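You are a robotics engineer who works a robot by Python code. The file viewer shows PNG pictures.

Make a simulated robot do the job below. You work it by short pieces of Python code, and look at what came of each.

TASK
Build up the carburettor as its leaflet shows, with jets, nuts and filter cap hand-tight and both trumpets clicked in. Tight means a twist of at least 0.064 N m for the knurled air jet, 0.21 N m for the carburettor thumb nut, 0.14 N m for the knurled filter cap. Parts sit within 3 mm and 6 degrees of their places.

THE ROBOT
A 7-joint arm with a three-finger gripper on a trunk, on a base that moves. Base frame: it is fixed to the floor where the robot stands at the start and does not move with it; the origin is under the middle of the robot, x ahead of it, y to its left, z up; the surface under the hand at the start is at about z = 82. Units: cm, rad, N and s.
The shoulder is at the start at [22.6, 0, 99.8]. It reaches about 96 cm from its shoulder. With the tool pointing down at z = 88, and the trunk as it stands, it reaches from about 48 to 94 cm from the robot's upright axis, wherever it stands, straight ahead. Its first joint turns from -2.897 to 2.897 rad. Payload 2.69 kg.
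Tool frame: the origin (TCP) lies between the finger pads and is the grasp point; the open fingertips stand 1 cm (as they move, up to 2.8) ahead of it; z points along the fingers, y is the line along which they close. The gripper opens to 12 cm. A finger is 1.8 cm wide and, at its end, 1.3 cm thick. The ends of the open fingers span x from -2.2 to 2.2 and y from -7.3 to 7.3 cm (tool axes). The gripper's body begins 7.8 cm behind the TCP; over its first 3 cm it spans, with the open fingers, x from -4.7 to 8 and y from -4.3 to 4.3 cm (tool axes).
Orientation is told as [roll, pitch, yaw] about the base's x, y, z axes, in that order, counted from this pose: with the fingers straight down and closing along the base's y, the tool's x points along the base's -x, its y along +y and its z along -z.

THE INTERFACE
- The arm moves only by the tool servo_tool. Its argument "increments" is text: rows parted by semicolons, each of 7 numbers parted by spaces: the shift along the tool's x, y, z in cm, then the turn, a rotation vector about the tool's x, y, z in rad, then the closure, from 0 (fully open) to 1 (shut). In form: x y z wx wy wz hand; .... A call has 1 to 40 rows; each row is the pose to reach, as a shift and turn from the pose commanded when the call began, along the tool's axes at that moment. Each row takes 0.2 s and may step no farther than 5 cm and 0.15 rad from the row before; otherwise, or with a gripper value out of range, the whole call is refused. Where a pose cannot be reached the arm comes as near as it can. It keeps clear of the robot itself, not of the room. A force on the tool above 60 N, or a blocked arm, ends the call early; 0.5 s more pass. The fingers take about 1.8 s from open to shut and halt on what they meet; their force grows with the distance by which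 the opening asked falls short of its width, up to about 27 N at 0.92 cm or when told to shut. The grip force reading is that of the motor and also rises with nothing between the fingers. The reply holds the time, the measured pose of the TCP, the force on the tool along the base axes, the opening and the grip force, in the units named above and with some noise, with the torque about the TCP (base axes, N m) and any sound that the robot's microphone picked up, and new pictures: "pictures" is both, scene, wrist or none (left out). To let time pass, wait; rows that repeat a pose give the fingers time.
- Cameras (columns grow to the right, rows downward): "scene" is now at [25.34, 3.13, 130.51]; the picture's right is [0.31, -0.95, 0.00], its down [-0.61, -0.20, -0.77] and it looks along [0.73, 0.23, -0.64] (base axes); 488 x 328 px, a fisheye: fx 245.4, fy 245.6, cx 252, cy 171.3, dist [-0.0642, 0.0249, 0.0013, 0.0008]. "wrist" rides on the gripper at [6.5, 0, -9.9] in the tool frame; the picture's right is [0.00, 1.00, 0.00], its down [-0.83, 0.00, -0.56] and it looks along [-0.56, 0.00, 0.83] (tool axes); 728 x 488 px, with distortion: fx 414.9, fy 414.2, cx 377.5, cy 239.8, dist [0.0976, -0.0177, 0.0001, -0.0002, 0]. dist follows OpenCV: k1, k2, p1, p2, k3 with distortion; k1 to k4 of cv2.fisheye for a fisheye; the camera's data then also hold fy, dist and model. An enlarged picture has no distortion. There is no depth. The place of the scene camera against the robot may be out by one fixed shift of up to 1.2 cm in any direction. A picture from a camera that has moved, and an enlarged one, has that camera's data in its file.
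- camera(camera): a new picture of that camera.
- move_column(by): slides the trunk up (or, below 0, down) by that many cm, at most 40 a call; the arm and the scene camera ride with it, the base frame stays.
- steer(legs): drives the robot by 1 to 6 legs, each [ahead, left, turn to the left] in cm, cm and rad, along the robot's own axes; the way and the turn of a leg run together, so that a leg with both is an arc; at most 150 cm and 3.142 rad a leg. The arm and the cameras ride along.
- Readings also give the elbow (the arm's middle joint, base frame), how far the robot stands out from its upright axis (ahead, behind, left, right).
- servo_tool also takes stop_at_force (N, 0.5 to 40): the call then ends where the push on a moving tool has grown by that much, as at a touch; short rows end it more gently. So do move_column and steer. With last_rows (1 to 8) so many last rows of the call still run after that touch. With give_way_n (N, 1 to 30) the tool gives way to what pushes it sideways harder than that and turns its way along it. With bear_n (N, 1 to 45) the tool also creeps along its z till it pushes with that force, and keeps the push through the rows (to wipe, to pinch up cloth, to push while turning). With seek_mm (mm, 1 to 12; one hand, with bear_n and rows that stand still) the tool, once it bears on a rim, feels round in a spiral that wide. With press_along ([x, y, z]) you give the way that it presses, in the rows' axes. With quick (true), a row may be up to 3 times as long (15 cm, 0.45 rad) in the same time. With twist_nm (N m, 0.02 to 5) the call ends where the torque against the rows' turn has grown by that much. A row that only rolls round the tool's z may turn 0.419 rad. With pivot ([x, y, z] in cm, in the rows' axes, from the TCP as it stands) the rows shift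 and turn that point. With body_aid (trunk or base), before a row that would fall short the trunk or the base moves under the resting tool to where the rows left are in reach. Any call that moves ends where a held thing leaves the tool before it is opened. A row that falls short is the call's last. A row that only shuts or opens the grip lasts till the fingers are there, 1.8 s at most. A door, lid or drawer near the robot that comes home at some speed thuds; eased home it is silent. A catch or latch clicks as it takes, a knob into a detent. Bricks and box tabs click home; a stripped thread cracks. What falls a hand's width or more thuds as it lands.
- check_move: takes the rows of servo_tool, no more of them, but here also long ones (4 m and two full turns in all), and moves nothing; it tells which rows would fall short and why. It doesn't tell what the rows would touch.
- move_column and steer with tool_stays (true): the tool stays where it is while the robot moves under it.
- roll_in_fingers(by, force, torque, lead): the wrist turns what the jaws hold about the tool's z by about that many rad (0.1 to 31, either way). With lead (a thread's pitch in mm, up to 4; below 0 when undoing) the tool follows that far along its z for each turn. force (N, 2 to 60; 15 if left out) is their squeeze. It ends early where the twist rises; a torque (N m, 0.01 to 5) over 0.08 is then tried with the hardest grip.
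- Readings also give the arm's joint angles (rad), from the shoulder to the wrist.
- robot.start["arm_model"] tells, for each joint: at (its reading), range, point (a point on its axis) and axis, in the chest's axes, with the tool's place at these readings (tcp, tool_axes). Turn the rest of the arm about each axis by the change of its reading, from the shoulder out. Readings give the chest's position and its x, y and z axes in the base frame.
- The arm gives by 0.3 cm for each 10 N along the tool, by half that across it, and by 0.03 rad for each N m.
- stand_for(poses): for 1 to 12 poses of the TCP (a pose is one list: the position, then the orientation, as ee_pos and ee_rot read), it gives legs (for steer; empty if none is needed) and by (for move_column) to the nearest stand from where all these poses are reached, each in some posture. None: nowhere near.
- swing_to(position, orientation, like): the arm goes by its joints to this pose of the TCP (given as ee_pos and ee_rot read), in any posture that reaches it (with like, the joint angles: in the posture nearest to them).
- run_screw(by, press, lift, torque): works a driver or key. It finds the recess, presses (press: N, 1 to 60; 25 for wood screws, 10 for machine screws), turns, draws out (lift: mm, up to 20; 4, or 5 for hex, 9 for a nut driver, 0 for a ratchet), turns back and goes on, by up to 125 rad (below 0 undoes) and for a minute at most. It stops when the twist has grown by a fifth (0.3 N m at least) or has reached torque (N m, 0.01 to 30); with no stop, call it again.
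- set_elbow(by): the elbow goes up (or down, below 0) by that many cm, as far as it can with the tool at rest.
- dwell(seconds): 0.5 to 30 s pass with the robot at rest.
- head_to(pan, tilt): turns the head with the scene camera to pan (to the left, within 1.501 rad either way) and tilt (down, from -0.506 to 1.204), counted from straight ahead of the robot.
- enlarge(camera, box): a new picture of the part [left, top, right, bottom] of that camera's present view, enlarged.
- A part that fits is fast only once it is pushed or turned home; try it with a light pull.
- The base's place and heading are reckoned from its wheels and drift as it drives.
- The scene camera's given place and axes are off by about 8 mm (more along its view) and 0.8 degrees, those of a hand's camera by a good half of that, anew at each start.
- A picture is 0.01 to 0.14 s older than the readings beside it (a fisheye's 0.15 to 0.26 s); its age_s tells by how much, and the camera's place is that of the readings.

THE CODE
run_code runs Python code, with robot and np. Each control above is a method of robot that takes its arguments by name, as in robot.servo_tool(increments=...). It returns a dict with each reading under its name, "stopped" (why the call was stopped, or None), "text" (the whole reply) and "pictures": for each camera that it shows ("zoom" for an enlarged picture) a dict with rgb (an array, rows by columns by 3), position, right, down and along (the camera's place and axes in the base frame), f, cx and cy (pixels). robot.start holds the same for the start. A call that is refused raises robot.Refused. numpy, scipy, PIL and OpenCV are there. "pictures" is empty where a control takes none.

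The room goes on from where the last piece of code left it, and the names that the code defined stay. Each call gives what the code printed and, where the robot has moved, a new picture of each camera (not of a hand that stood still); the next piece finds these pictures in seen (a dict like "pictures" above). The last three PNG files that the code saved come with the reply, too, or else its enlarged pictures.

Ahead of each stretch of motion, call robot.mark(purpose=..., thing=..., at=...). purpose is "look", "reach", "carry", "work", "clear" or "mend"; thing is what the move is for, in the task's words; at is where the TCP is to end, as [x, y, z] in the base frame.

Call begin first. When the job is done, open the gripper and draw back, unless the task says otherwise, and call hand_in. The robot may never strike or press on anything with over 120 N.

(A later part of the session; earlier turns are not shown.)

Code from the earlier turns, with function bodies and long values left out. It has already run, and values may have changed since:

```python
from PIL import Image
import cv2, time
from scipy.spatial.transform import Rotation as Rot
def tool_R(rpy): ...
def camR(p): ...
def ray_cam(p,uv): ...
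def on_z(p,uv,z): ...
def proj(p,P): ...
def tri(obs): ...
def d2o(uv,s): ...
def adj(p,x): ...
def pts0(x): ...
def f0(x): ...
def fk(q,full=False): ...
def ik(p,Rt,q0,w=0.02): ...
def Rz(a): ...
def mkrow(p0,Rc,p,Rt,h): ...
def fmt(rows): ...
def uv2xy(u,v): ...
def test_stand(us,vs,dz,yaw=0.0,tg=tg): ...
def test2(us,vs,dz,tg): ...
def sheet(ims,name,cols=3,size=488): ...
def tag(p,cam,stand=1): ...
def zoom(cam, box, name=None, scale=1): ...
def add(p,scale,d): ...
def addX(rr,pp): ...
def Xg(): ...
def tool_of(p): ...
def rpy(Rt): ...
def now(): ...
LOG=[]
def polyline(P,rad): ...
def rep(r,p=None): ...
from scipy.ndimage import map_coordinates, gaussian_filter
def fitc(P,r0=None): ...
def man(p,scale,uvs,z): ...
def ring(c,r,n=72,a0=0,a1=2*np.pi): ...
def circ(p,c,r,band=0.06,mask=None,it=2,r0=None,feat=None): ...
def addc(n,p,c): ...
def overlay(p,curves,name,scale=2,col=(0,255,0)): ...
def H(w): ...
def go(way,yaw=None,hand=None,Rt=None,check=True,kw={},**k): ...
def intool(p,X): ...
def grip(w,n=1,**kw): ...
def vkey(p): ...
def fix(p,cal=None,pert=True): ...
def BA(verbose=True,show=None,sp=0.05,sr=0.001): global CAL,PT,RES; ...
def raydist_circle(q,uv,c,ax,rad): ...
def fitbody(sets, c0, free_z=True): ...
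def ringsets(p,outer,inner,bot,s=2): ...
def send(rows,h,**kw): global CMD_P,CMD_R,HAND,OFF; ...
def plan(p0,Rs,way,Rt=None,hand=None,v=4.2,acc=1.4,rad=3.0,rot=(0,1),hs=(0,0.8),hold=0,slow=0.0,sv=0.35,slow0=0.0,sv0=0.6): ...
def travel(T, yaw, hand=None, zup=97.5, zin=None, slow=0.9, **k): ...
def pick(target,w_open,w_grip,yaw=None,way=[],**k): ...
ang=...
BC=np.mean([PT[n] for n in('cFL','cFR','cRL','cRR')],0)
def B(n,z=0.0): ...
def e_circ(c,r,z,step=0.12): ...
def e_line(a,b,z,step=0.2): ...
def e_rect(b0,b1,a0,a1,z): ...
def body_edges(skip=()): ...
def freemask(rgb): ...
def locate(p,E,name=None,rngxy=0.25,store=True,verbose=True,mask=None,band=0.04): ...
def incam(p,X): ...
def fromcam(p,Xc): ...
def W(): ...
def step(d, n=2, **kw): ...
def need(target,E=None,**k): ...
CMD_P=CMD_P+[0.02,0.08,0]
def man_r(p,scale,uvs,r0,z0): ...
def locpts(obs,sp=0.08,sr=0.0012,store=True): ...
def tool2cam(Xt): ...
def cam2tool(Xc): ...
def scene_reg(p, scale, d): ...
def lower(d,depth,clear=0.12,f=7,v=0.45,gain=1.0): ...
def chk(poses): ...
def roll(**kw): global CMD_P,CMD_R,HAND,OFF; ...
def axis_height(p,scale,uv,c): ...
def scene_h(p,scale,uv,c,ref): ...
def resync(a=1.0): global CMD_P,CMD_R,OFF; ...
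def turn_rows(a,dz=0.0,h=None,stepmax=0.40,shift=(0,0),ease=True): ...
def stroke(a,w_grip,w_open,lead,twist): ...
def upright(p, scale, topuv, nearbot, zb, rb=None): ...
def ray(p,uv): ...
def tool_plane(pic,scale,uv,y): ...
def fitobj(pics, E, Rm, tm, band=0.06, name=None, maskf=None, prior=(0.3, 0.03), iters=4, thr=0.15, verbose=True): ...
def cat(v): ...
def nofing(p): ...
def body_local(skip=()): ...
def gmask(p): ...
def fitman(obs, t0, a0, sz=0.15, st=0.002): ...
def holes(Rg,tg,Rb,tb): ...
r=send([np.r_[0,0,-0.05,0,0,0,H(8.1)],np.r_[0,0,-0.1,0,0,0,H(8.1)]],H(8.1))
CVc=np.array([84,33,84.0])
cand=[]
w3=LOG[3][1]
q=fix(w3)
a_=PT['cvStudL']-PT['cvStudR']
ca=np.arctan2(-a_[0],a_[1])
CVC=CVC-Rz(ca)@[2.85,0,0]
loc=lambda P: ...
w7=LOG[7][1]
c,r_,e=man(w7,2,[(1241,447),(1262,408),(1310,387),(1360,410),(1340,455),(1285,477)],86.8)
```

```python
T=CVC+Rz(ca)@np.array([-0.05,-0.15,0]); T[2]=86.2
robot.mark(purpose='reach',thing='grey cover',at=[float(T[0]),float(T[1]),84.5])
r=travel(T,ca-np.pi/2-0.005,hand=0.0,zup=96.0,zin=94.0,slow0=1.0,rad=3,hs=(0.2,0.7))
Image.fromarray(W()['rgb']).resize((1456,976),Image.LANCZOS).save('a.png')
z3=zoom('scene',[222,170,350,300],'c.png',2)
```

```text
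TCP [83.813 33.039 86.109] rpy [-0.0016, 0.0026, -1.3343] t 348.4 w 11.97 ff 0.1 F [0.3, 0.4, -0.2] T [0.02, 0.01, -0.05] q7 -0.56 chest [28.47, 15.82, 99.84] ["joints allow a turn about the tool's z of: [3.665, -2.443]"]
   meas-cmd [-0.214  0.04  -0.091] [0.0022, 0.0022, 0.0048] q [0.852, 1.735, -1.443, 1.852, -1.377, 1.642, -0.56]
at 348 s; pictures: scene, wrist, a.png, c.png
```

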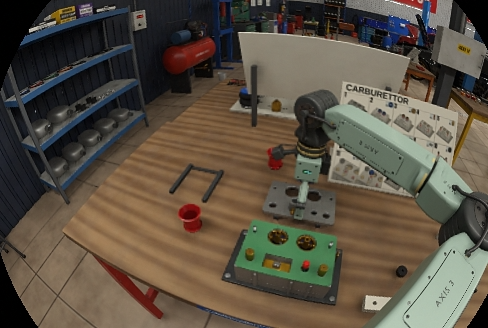

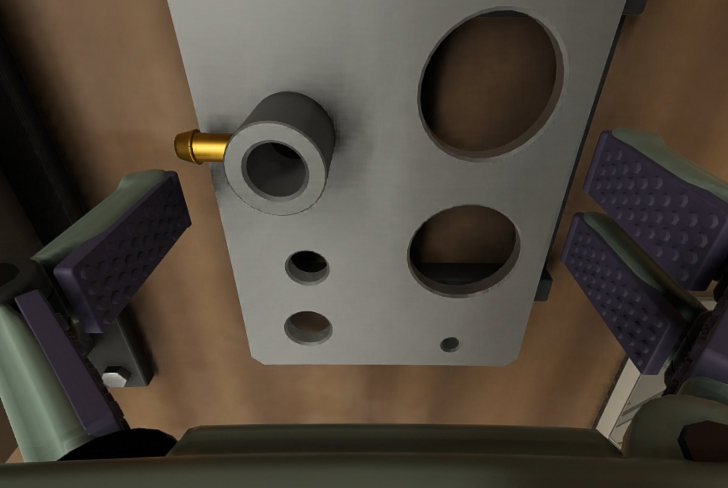

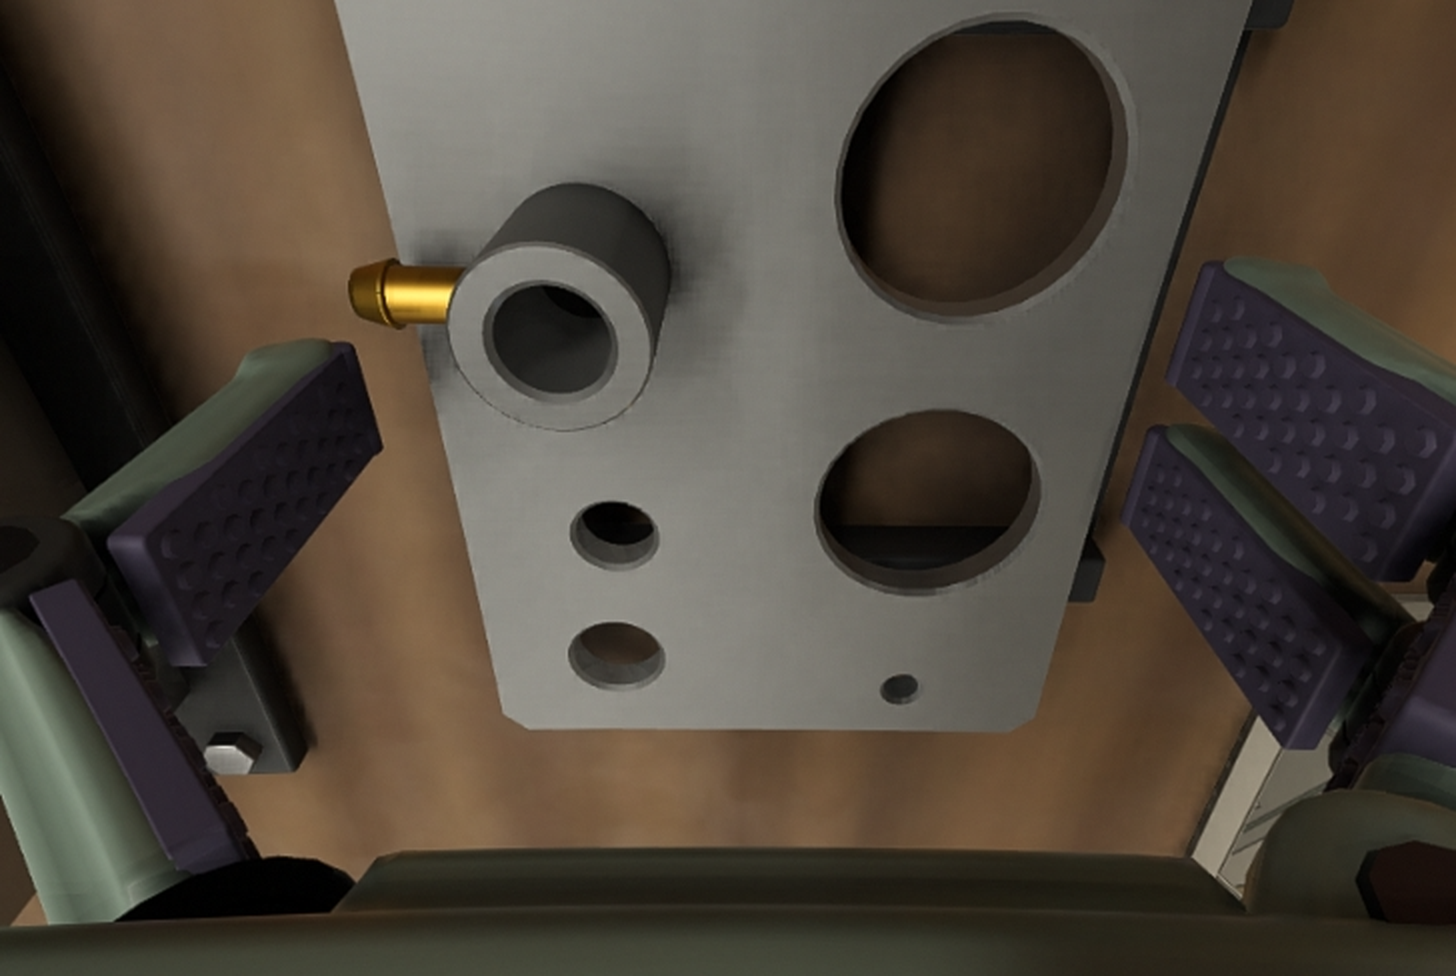

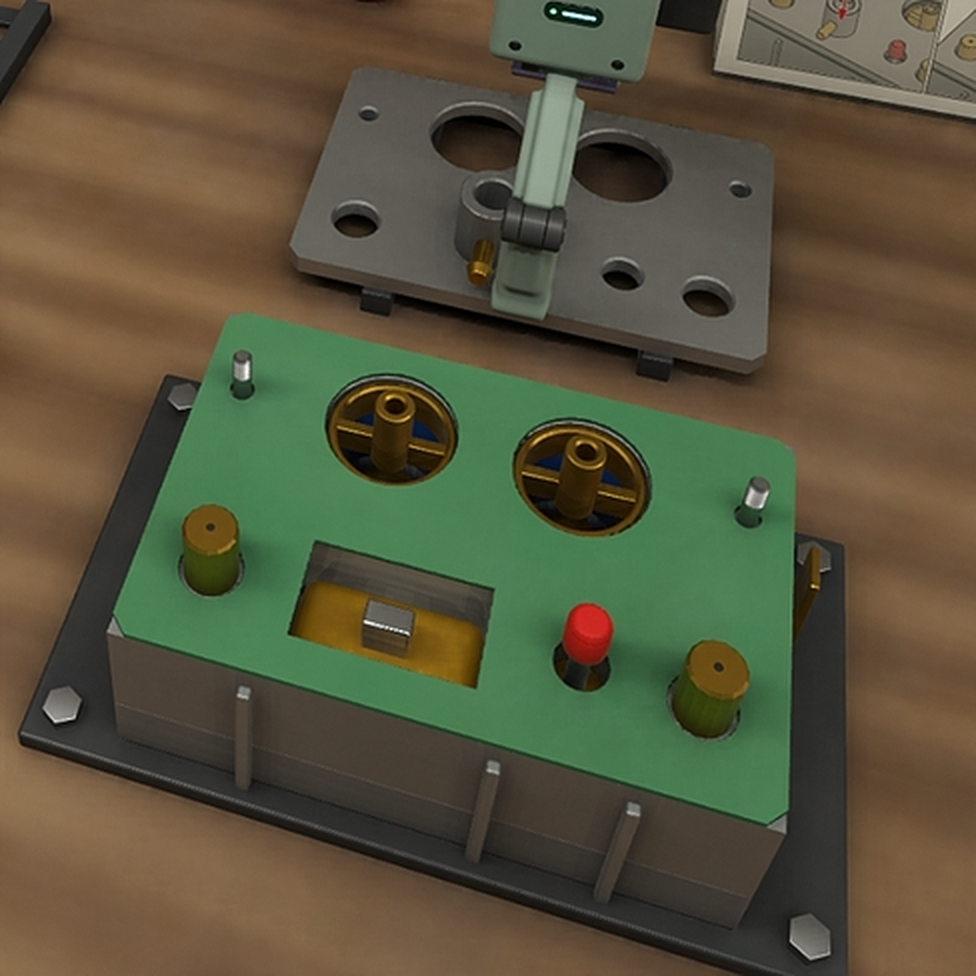

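```python
EC={'boreR':cat([e_circ((2.85,-2.9),2.13,0)]),'boreL':cat([e_circ((2.85,2.9),2.13,0)]),
    'front':e_line((-5.87,-8.4),(-5.87,8.4),0),'rear':e_line((5.87,-8.4),(5.87,8.4),0),'right':e_line((-5.3,-9.0),(5.3,-9.0),0)}
w=W(); q=fix(w)
uv={'f1':(335,1),'f2':(505,713),'FR2':(528,729),'RR1':(1009,732),'RR2':(1035,717),'r1':(1251,1),'r2':(1100,470),'stud':(899,689),'jet':(616,656),'pump':(615,536)}
for zz in (83.9,84.0,84.1):
    print(zz,{k:loc(on_z(q,d2o(v,2),zz))[:2] for k,v in uv.items()})
    for U in ([(835,190),(1003,12),(1137,140),(957,323),(880,80),(1100,50),(1075,280),(870,280)],[(814,513),(942,408),(1042,490),(915,595),(850,440),(1015,436),(1005,565),(845,572)]):
        c,r_,e=man(w,2,U,zz); print('   ',loc(c)[:2],round(r_,3),round(e,3))
for uv_ in [(353,346),(383,447),(133,540),(205,664)]: print(tool_plane(w,2,uv_,-11.97/2-0.035))
for uv_ in [(1203,265),(1167,380),(1147,430),(1122,520),(1285,745)]: print(tool_plane(w,2,uv_,11.97/2-0.035))
p,Rt=now(); print(loc(p))
zA=zoom('wrist',[400,0,640,180],'b.png',2); zB=zoom('wrist',[230,240,550,380],'c.png',2)
```

```text
83.9 {'f1': [-5.84, 5.09], 'f2': [-5.83, -8.36], 'FR2': [-5.4, -8.88], 'RR1': [5.35, -8.9], 'RR2': [5.83, -8.4], 'r1': [5.83, 5.19], 'r2': [5.75, -1.92], 'stud': [2.77, -7.59], 'jet': [-3.29, -6.65], 'pump': [-3.06, -3.48]}
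    [2.84, 3.0] 2.124 0.013
    [2.79, -2.8] 2.102 0.024
84.0 {'f1': [-5.8, 5.1], 'f2': [-5.79, -8.24], 'FR2': [-5.36, -8.76], 'RR1': [5.3, -8.78], 'RR2': [5.78, -8.29], 'r1': [5.78, 5.2], 'r2': [5.7, -1.86], 'stud': [2.74, -7.48], 'jet': [-3.26, -6.55], 'pump': [-3.04, -3.41]}
    [2.82, 3.02] 2.107 0.013
    [2.76, -2.73] 2.085 0.024
84.1 {'f1': [-5.76, 5.11], 'f2': [-5.74, -8.13], 'FR2': [-5.32, -8.64], 'RR1': [5.25, -8.67], 'RR2': [5.73, -8.17], 'r1': [5.73, 5.2], 'r2': [5.65, -1.79], 'stud': [2.71, -7.38], 'jet': [-3.24, -6.44], 'pump': [-3.02, -3.33]}
    [2.79, 3.05] 2.09 0.013
    [2.73, -2.66] 2.069 0.024
[ 0.994 -6.02   0.941]
[-0.73  -6.02   0.964]
[ 1.234 -6.02  -3.952]
[-0.498 -6.02  -3.85 ]
[2.271 5.95  0.995]
[0.552 5.95  0.93 ]
[-0.364  5.95   1.027]
[-2.032  5.95   0.916]
[-1.799  5.95  -3.796]
[-0.25, -0.06, 2.12]
at 348 s; pictures: b.png, c.png
```

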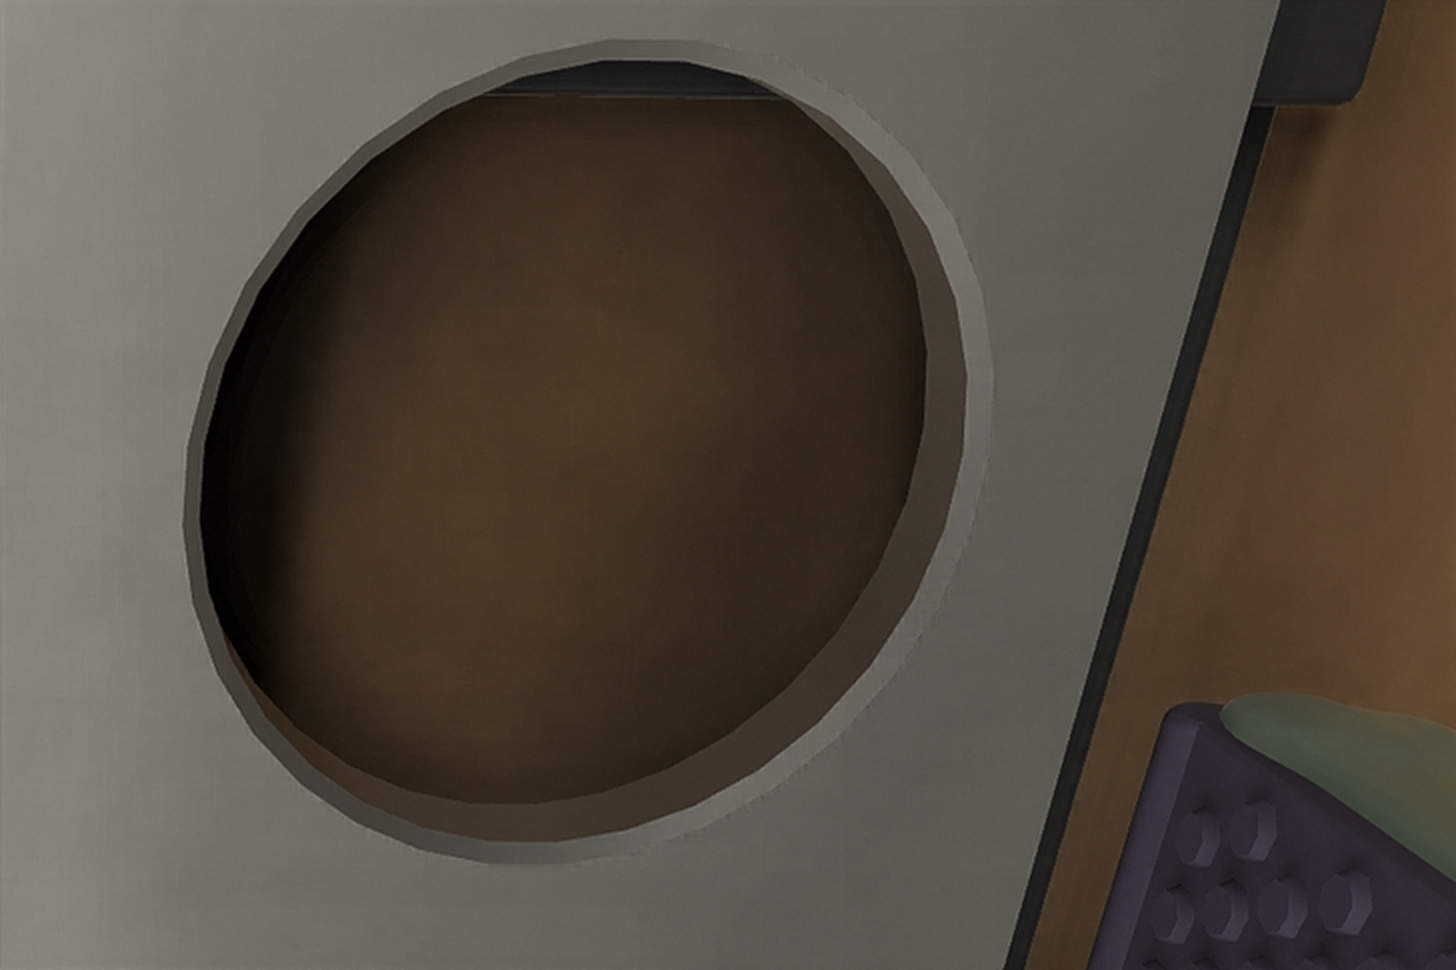

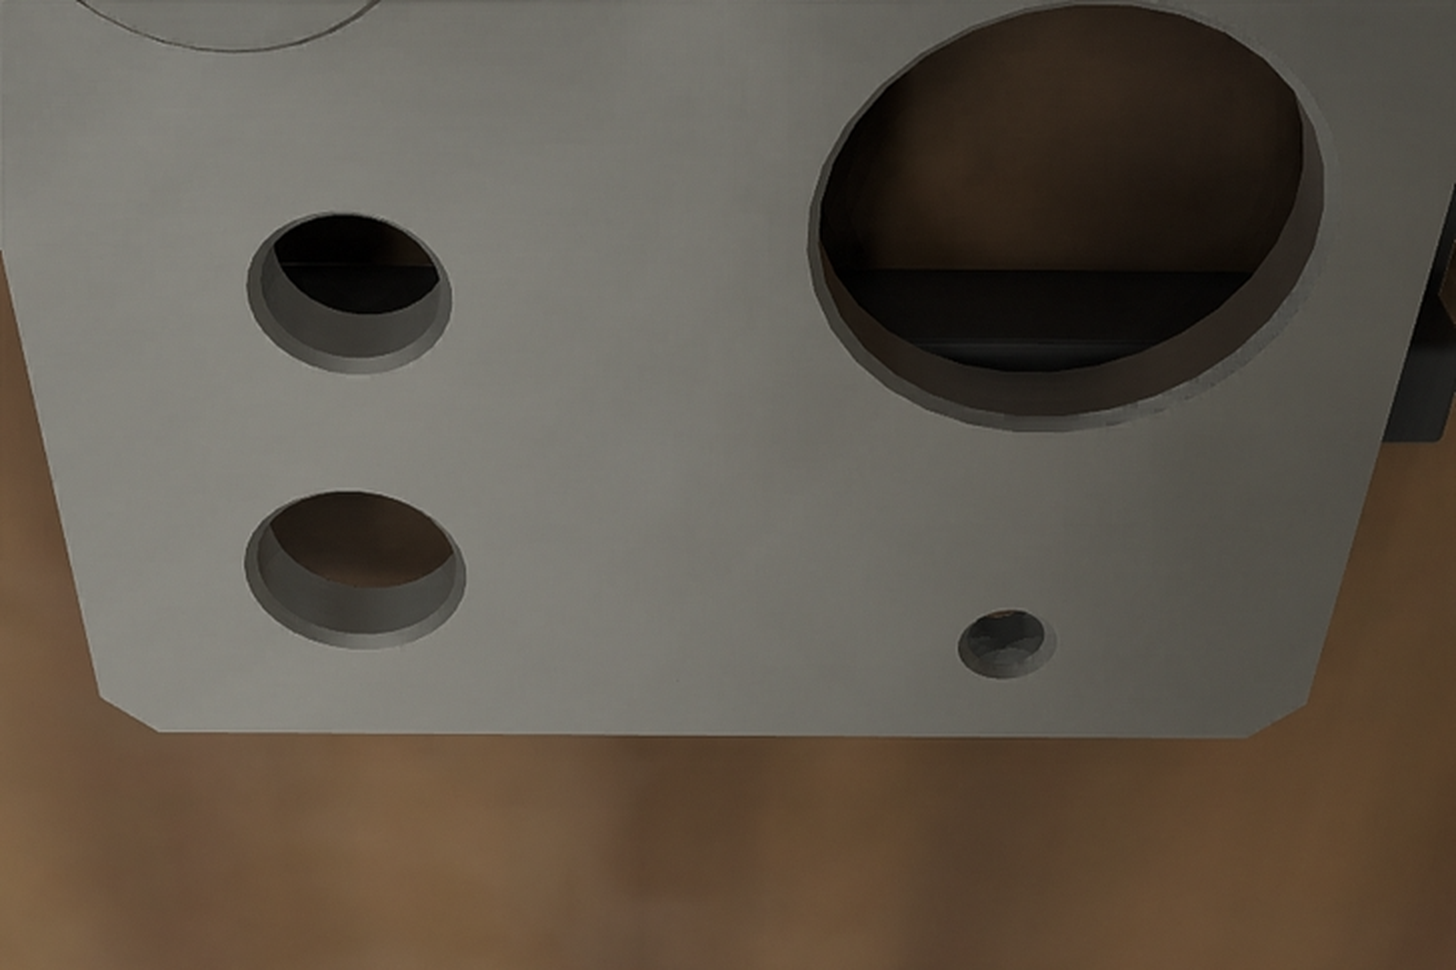

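```python
EC={'boreR':cat([e_circ((2.85,-2.9),2.13,0)]),'boreL':cat([e_circ((2.85,2.9),2.13,0)]),
    'front':e_line((-5.86,-8.4),(-5.86,8.4),0),'rear':e_line((5.86,-8.4),(5.86,8.4),0),'right':e_line((-5.3,-9.0),(5.3,-9.0),0)}
def cmask(p):
    f=gaussian_filter(p['rgb'].astype(float),(1,1,0)); R_,G_,B_=f[...,0],f[...,1],f[...,2]
    bad=(B_>G_*1.12)&(R_>G_*1.03)|((R_>B_*2.5)&(R_>120))
    bad=cv2.morphologyEx(bad.astype(np.uint8),cv2.MORPH_OPEN,np.ones((5,5),np.uint8))
    return ~(cv2.dilate(bad,np.ones((9,9),np.uint8))>0)
Rc_,tc=fitobj([W()],EC,Rz(ca),CVC+Rz(ca)@[0,0.08,-0.15],band=0.07,maskf=cmask,name='a.png')
p,Rt=now(); ct=Rt.T@(tc-p); print('in tool',ct,Rot.from_matrix(Rt.T@Rc_).as_euler('xyz'))
print('thick',axis_height(zA,2,(500,803),on_z(fix(zA,pert=False),d2o((500,841),2),tc[2]-0.1)),tc[2])
d=Rt@np.array([0,ct[1]+0.045,0]); print(d)
robot.mark(purpose='reach',thing='grey cover',at=[84.05,33.05,84.3])
r=go([CMD_P+d*0.8+[0,0,-0.3],CMD_P+d*0.8+[0,0,-0.95]],v=0.45,acc=0.35,rad=0.1)
p,Rt=now(); Rc_,tc=fitobj([W()],EC,Rc_,tc,band=0.2,maskf=cmask);Rc_,tc=fitobj([W()],EC,Rc_,tc,band=0.05,maskf=cmask,name='b.png')
ct=Rt.T@(tc-p); print('in tool',ct,Rot.from_matrix(Rt.T@Rc_).as_euler('xyz'))
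```

```text
fit t [84.008 33.227 83.881] rpy [0.0, -0.0008, 0.2345] {'boreR': (77, 0.005), 'boreL': (69, 0.006), 'front': (62, 0.002), 'rear': (67, 0.004), 'right': (52, 0.004)}
in tool [0.131 0.237 2.228] [3.139 0.002 1.573]
thick (np.float64(83.31707840613315), array([0.069, 0.073])) 83.88092079325706
[ 0.274  0.066 -0.   ]
TCP [84.142 33.081 85.262] rpy [-0.0022, 0.0021, -1.3352] t 349.5 w 11.97 ff 0.0 F [-0.6, -0.8, 0.5] T [0.0, -0.03, 0.0] q7 -0.567 chest [28.47, 15.82, 99.84] ["joints allow a turn about the tool's z of: [3.665, -2.443]"]
   meas-cmd [-0.104  0.029  0.013] [0.0016, 0.0026, 0.0038] q [0.848, 1.724, -1.459, 1.845, -1.391, 1.632, -0.567]
fit t [84.021 33.211 83.903] rpy [-0.001, 0.001, 0.2325] {'boreR': (96, 0.01), 'boreL': (74, 0.056), 'front': (62, 0.003), 'rear': (67, 0.004), 'right': (52, 0.004)}
fit t [84.013 33.221 83.91 ] rpy [-0.0012, -0.0003, 0.233] {'boreR': (89, 0.007), 'boreL': (79, 0.009), 'front': (61, 0.003), 'rear': (67, 0.004), 'right': (52, 0.004)}
in tool [ 0.163 -0.09   1.353] [3.138 0.003 1.573]
at 350 s; pictures: scene, wrist, a.png, b.png
```

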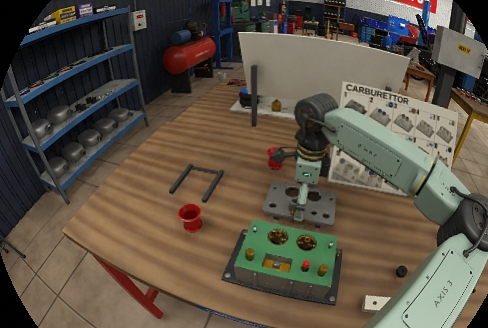

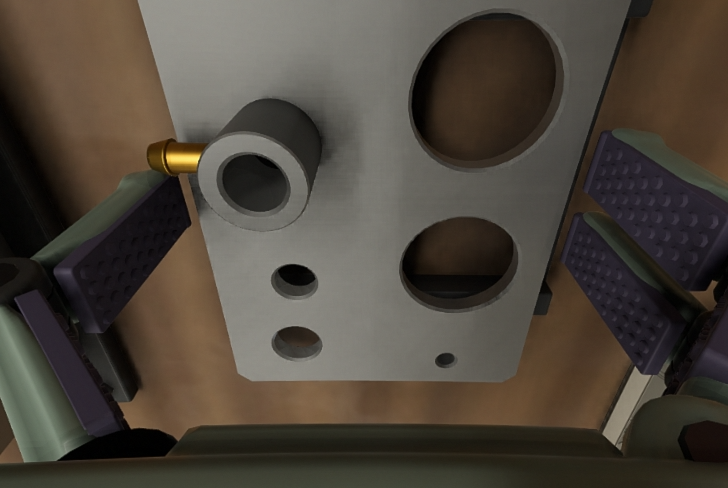

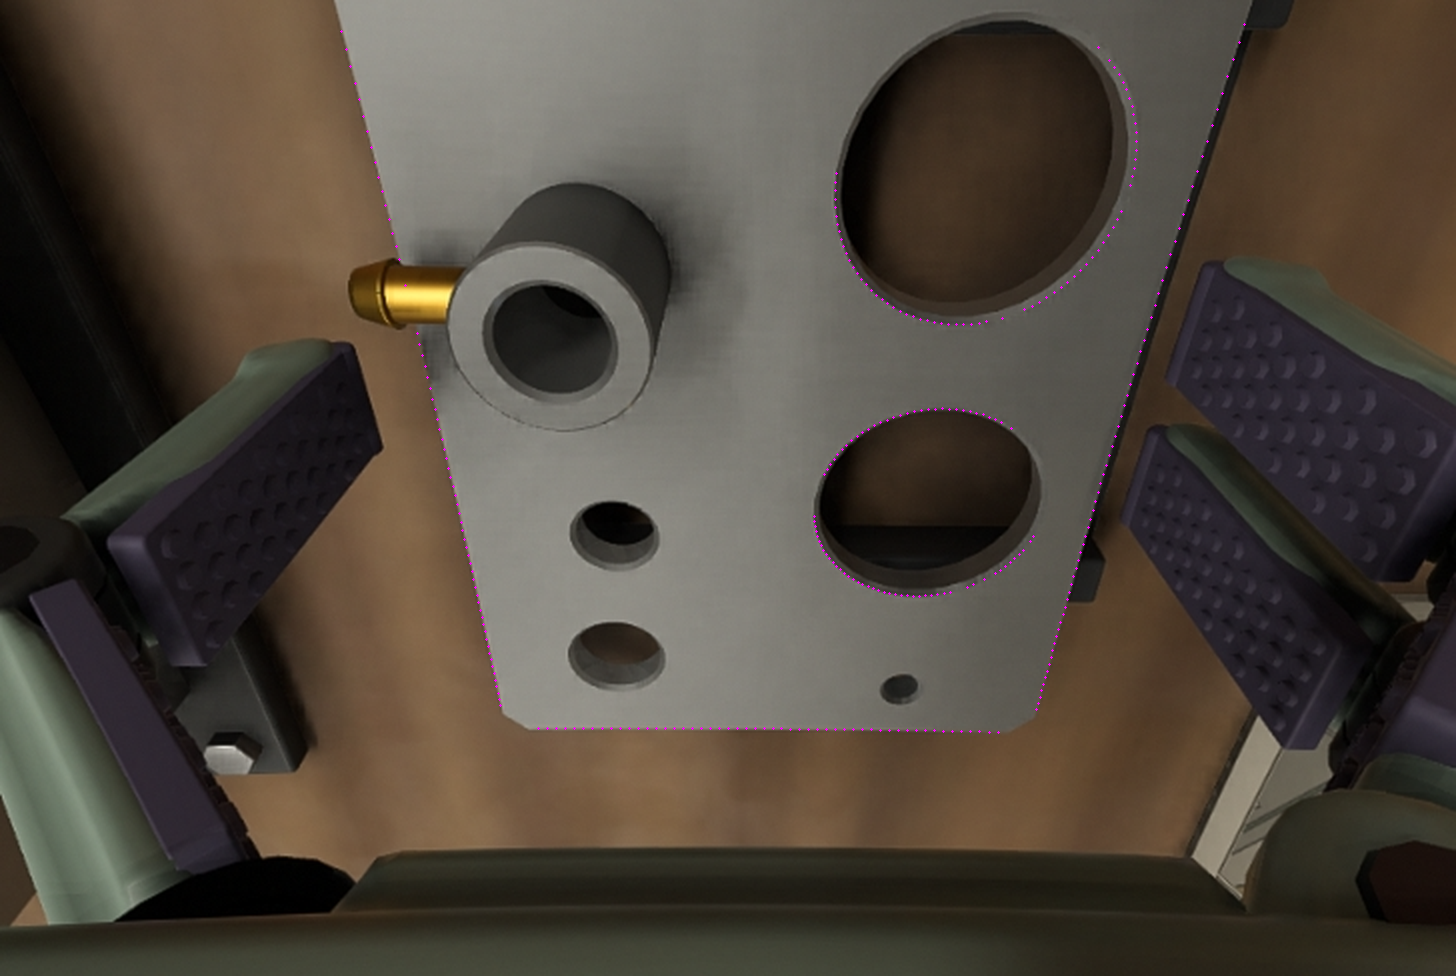

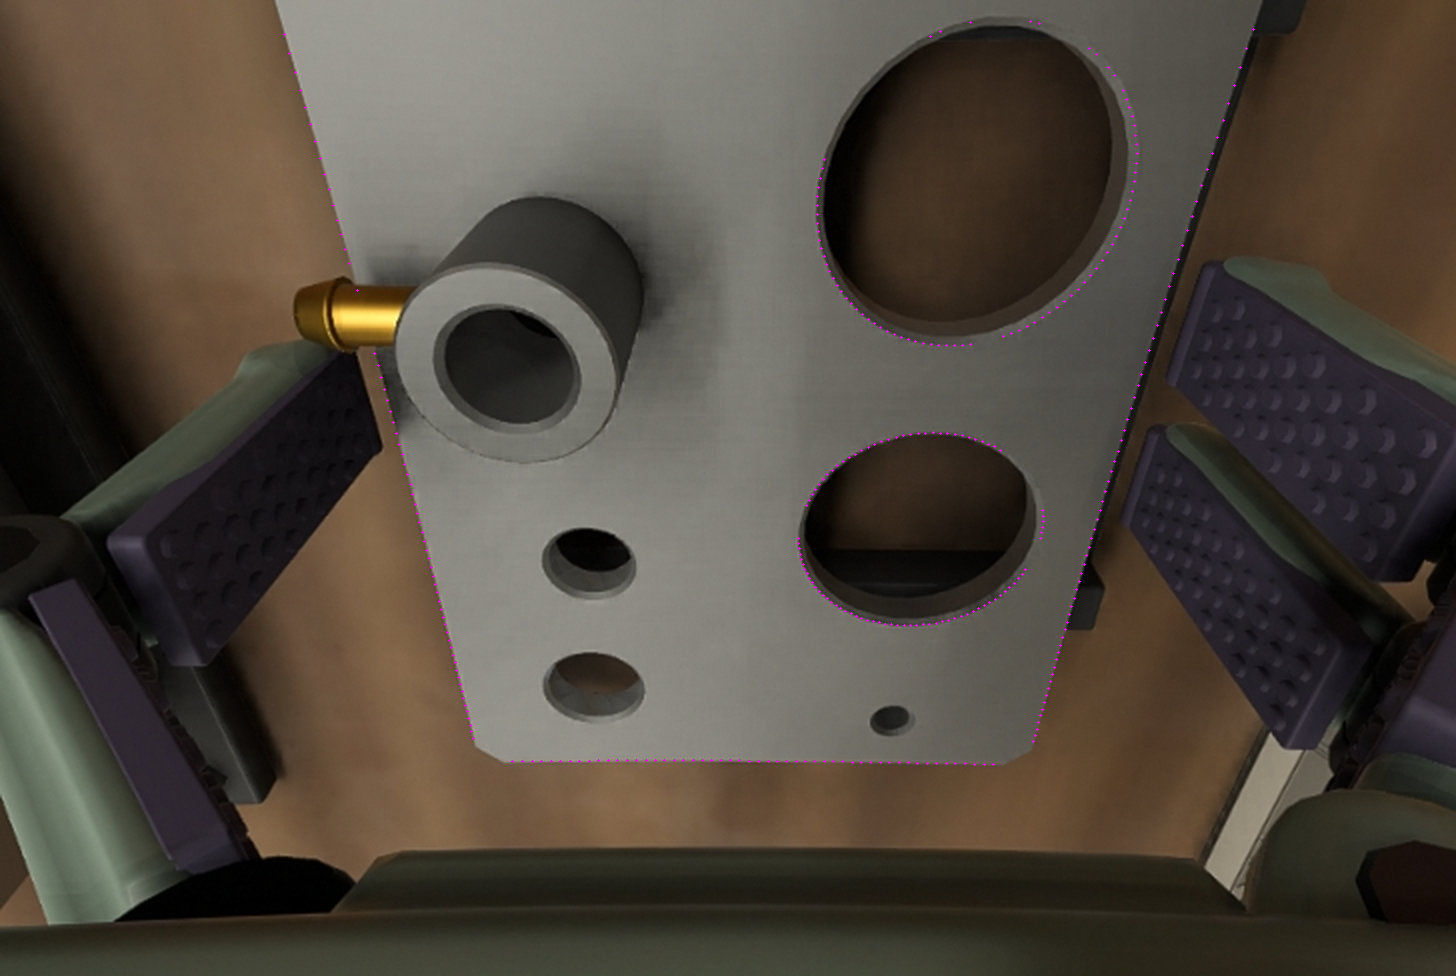

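```python
d=Rt@np.array([0,-0.025,0])
r=go([CMD_P+d+[0,0,-0.95]],v=0.3,acc=0.3,kw=dict(stop_at_force=4))
if not r['stopped']:
    r=grip(10.7,2)
p,Rt=now(); Rc_,tc=fitobj([W()],EC,Rc_,tc,band=0.2,maskf=cmask);Rc_,tc=fitobj([W()],EC,Rc_,tc,band=0.05,maskf=cmask,name='b.png')
ct=Rt.T@(tc-p); Rct=Rt.T@Rc_; print('in tool',ct,Rot.from_matrix(Rt.T@Rc_).as_euler('xyz'))
z3=zoom('scene',[262,175,342,235],'c.png',2)
```

```text
TCP [84.127 33.011 84.177] rpy [-0.0006, 0.0029, -1.3366] t 350.6 w 11.97 ff 0.1 F [-0.2, -0.4, -0.5] T [0.02, -0.01, 0.01] q7 -0.564 chest [28.48, 15.82, 99.84] ["joints allow a turn about the tool's z of: [3.665, -2.443]"]
   meas-cmd [-0.095 -0.036 -0.122] [0.0027, 0.0012, 0.0025] q [0.85, 1.712, -1.473, 1.854, -1.405, 1.62, -0.564]
TCP [84.118 33.012 84.187] rpy [-0.0002, 0.003, -1.337] t 351.5 w 11.75 ff 26.7 F [-0.4, 0.1, 0.4] T [0.09, 0.1, -0.08] q7 -0.562 chest [28.47, 15.82, 99.84] ['mean force: [0.1, 0.23, 0.39]', "joints allow a turn about the tool's z of: [3.665, -2.443]"]
   meas-cmd [-0.104 -0.035 -0.113] [0.0029, 0.0009, 0.0021] q [0.85, 1.714, -1.473, 1.854, -1.405, 1.62, -0.562]
fit t [84.023 33.145 83.735] rpy [-0.0002, -0.0007, 0.2318] {'boreR': (98, 0.01), 'boreL': (80, 0.051), 'front': (54, 0.003), 'rear': (48, 0.004), 'right': (52, 0.005)}
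fit t [84.014 33.16  83.746] rpy [-0.0003, -0.0022, 0.2322] {'boreR': (91, 0.006), 'boreL': (89, 0.011), 'front': (55, 0.003), 'rear': (48, 0.005), 'right': (52, 0.005)}
in tool [ 0.167 -0.067  0.442] [3.138 0.002 1.572]
at 352 s; pictures: scene, wrist, b.png, c.png
```

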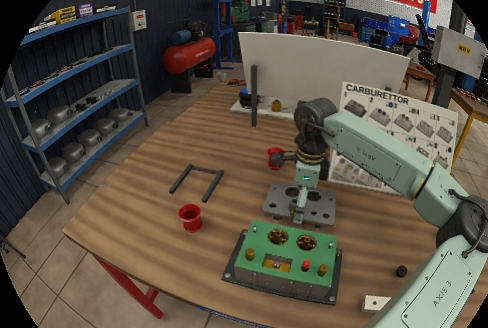

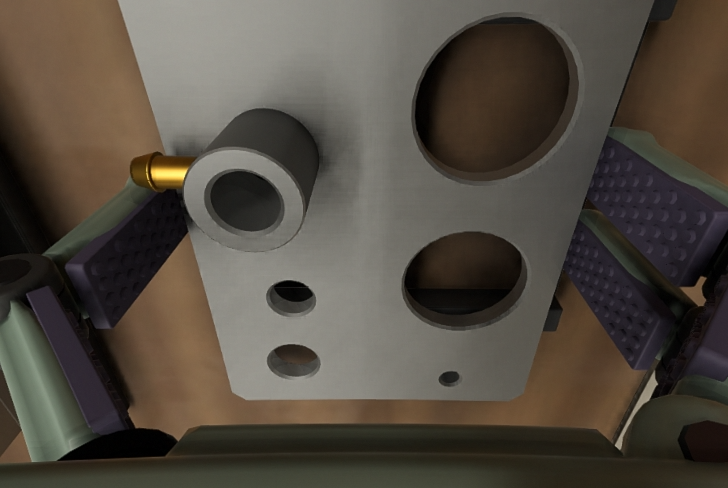

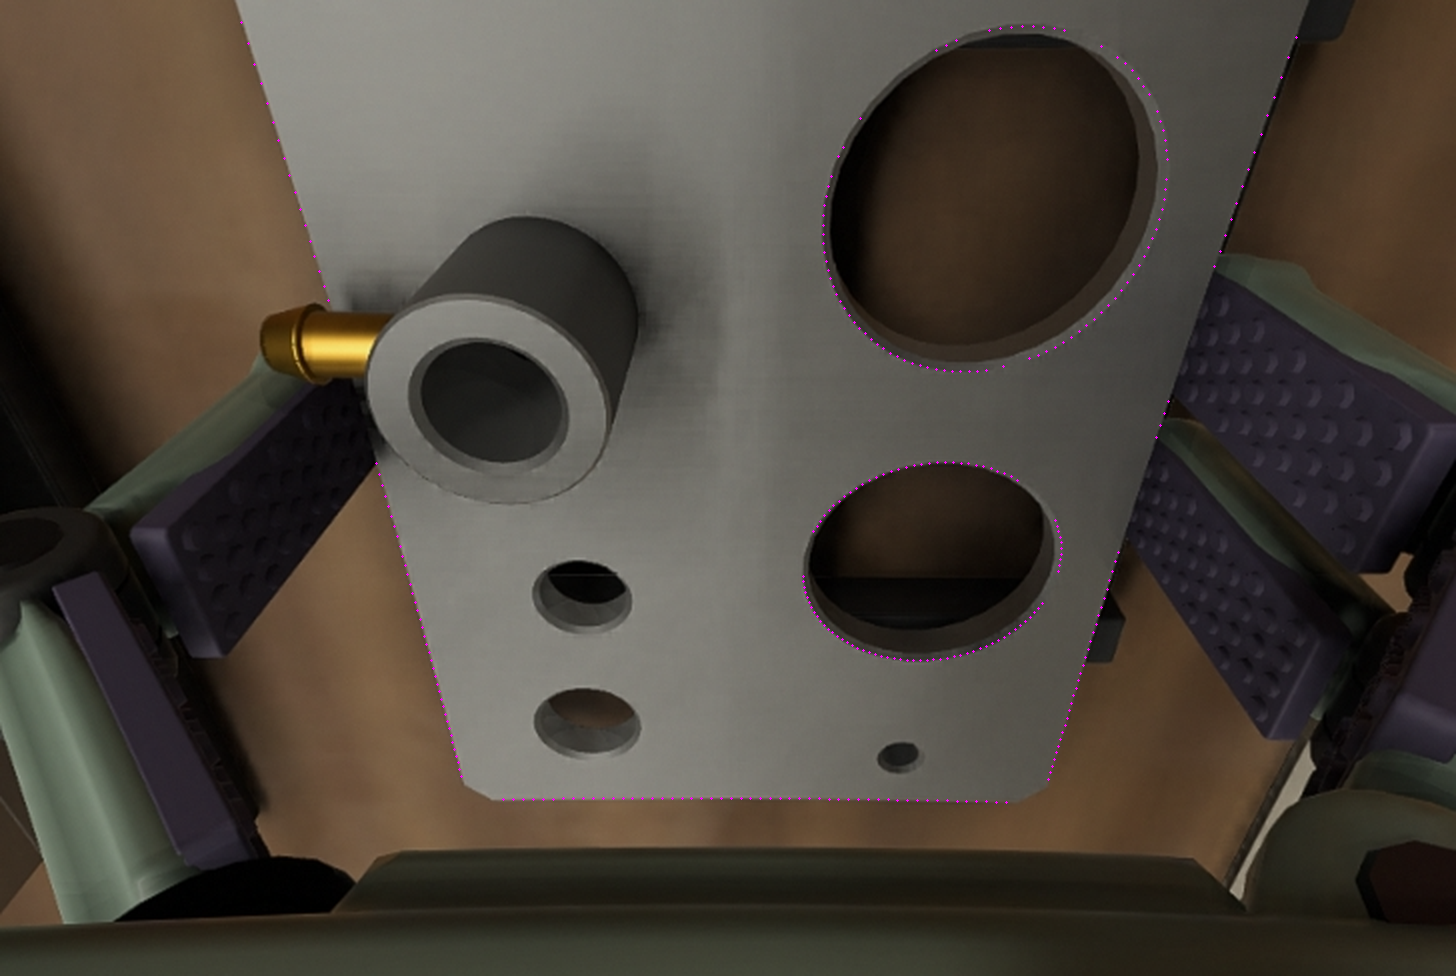

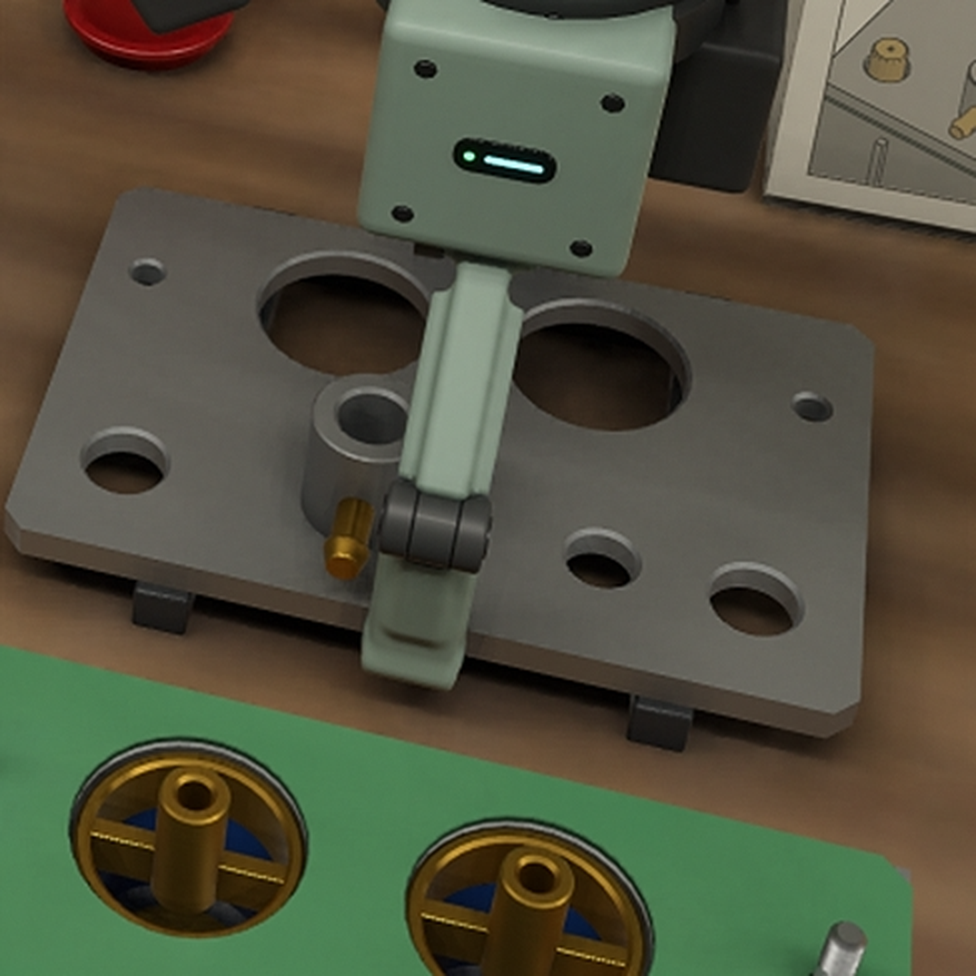

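```python
yw=ang-np.pi/2-0.003
T=np.r_[BC[:2],92.45]-tool_R([0,0,yw])@ct; print(T)
robot.mark(purpose='carry',thing='grey cover',at=[float(T[0]),float(T[1]),90.35])
r=travel(T,yw,zup=95.0,zin=95.0,slow0=1.0,sv0=0.5,v=2.8,acc=0.7,rad=2.0)
p,Rt=now(); Rc_,tc=fitobj([W()],EC,Rt@Rct,p+Rt@ct,band=0.05,maskf=cmask,name='a.png')
print('in tool',Rt.T@(tc-p),Rot.from_matrix(Rt.T@Rc_).as_euler('xyz'))
zA=zoom('wrist',[400,0,600,195],'b.png',2); zB=zoom('wrist',[250,220,540,400],'c.png',2)
```

```text
[65.71  28.617 92.892]
TCP [65.623 28.502 92.853] rpy [0.0005, 0.0005, -1.3351] t 355.4 w 11.75 ff 26.8 F [-0.8, -0.1, -4.0] T [-0.04, -0.03, -0.01] q7 -0.243 chest [28.5, 15.83, 99.83] ["joints allow a turn about the tool's z of: [1.222, -2.793]"]
   meas-cmd [-0.087 -0.115 -0.038] [0.0006, -0.0004, 0.0044] q [1.126, 1.826, -1.117, 2.372, -1.066, 1.682, -0.243]
fit t [65.517 28.646 92.409] rpy [-0.0022, -0.0028, 0.2345] {'boreR': (96, 0.008), 'boreL': (90, 0.011), 'front': (54, 0.003), 'rear': (49, 0.005), 'right': (52, 0.005)}
in tool [ 0.165 -0.069  0.444] [3.139 0.002 1.572]
at 355 s; pictures: scene, wrist, a.png, b.png, c.png
```

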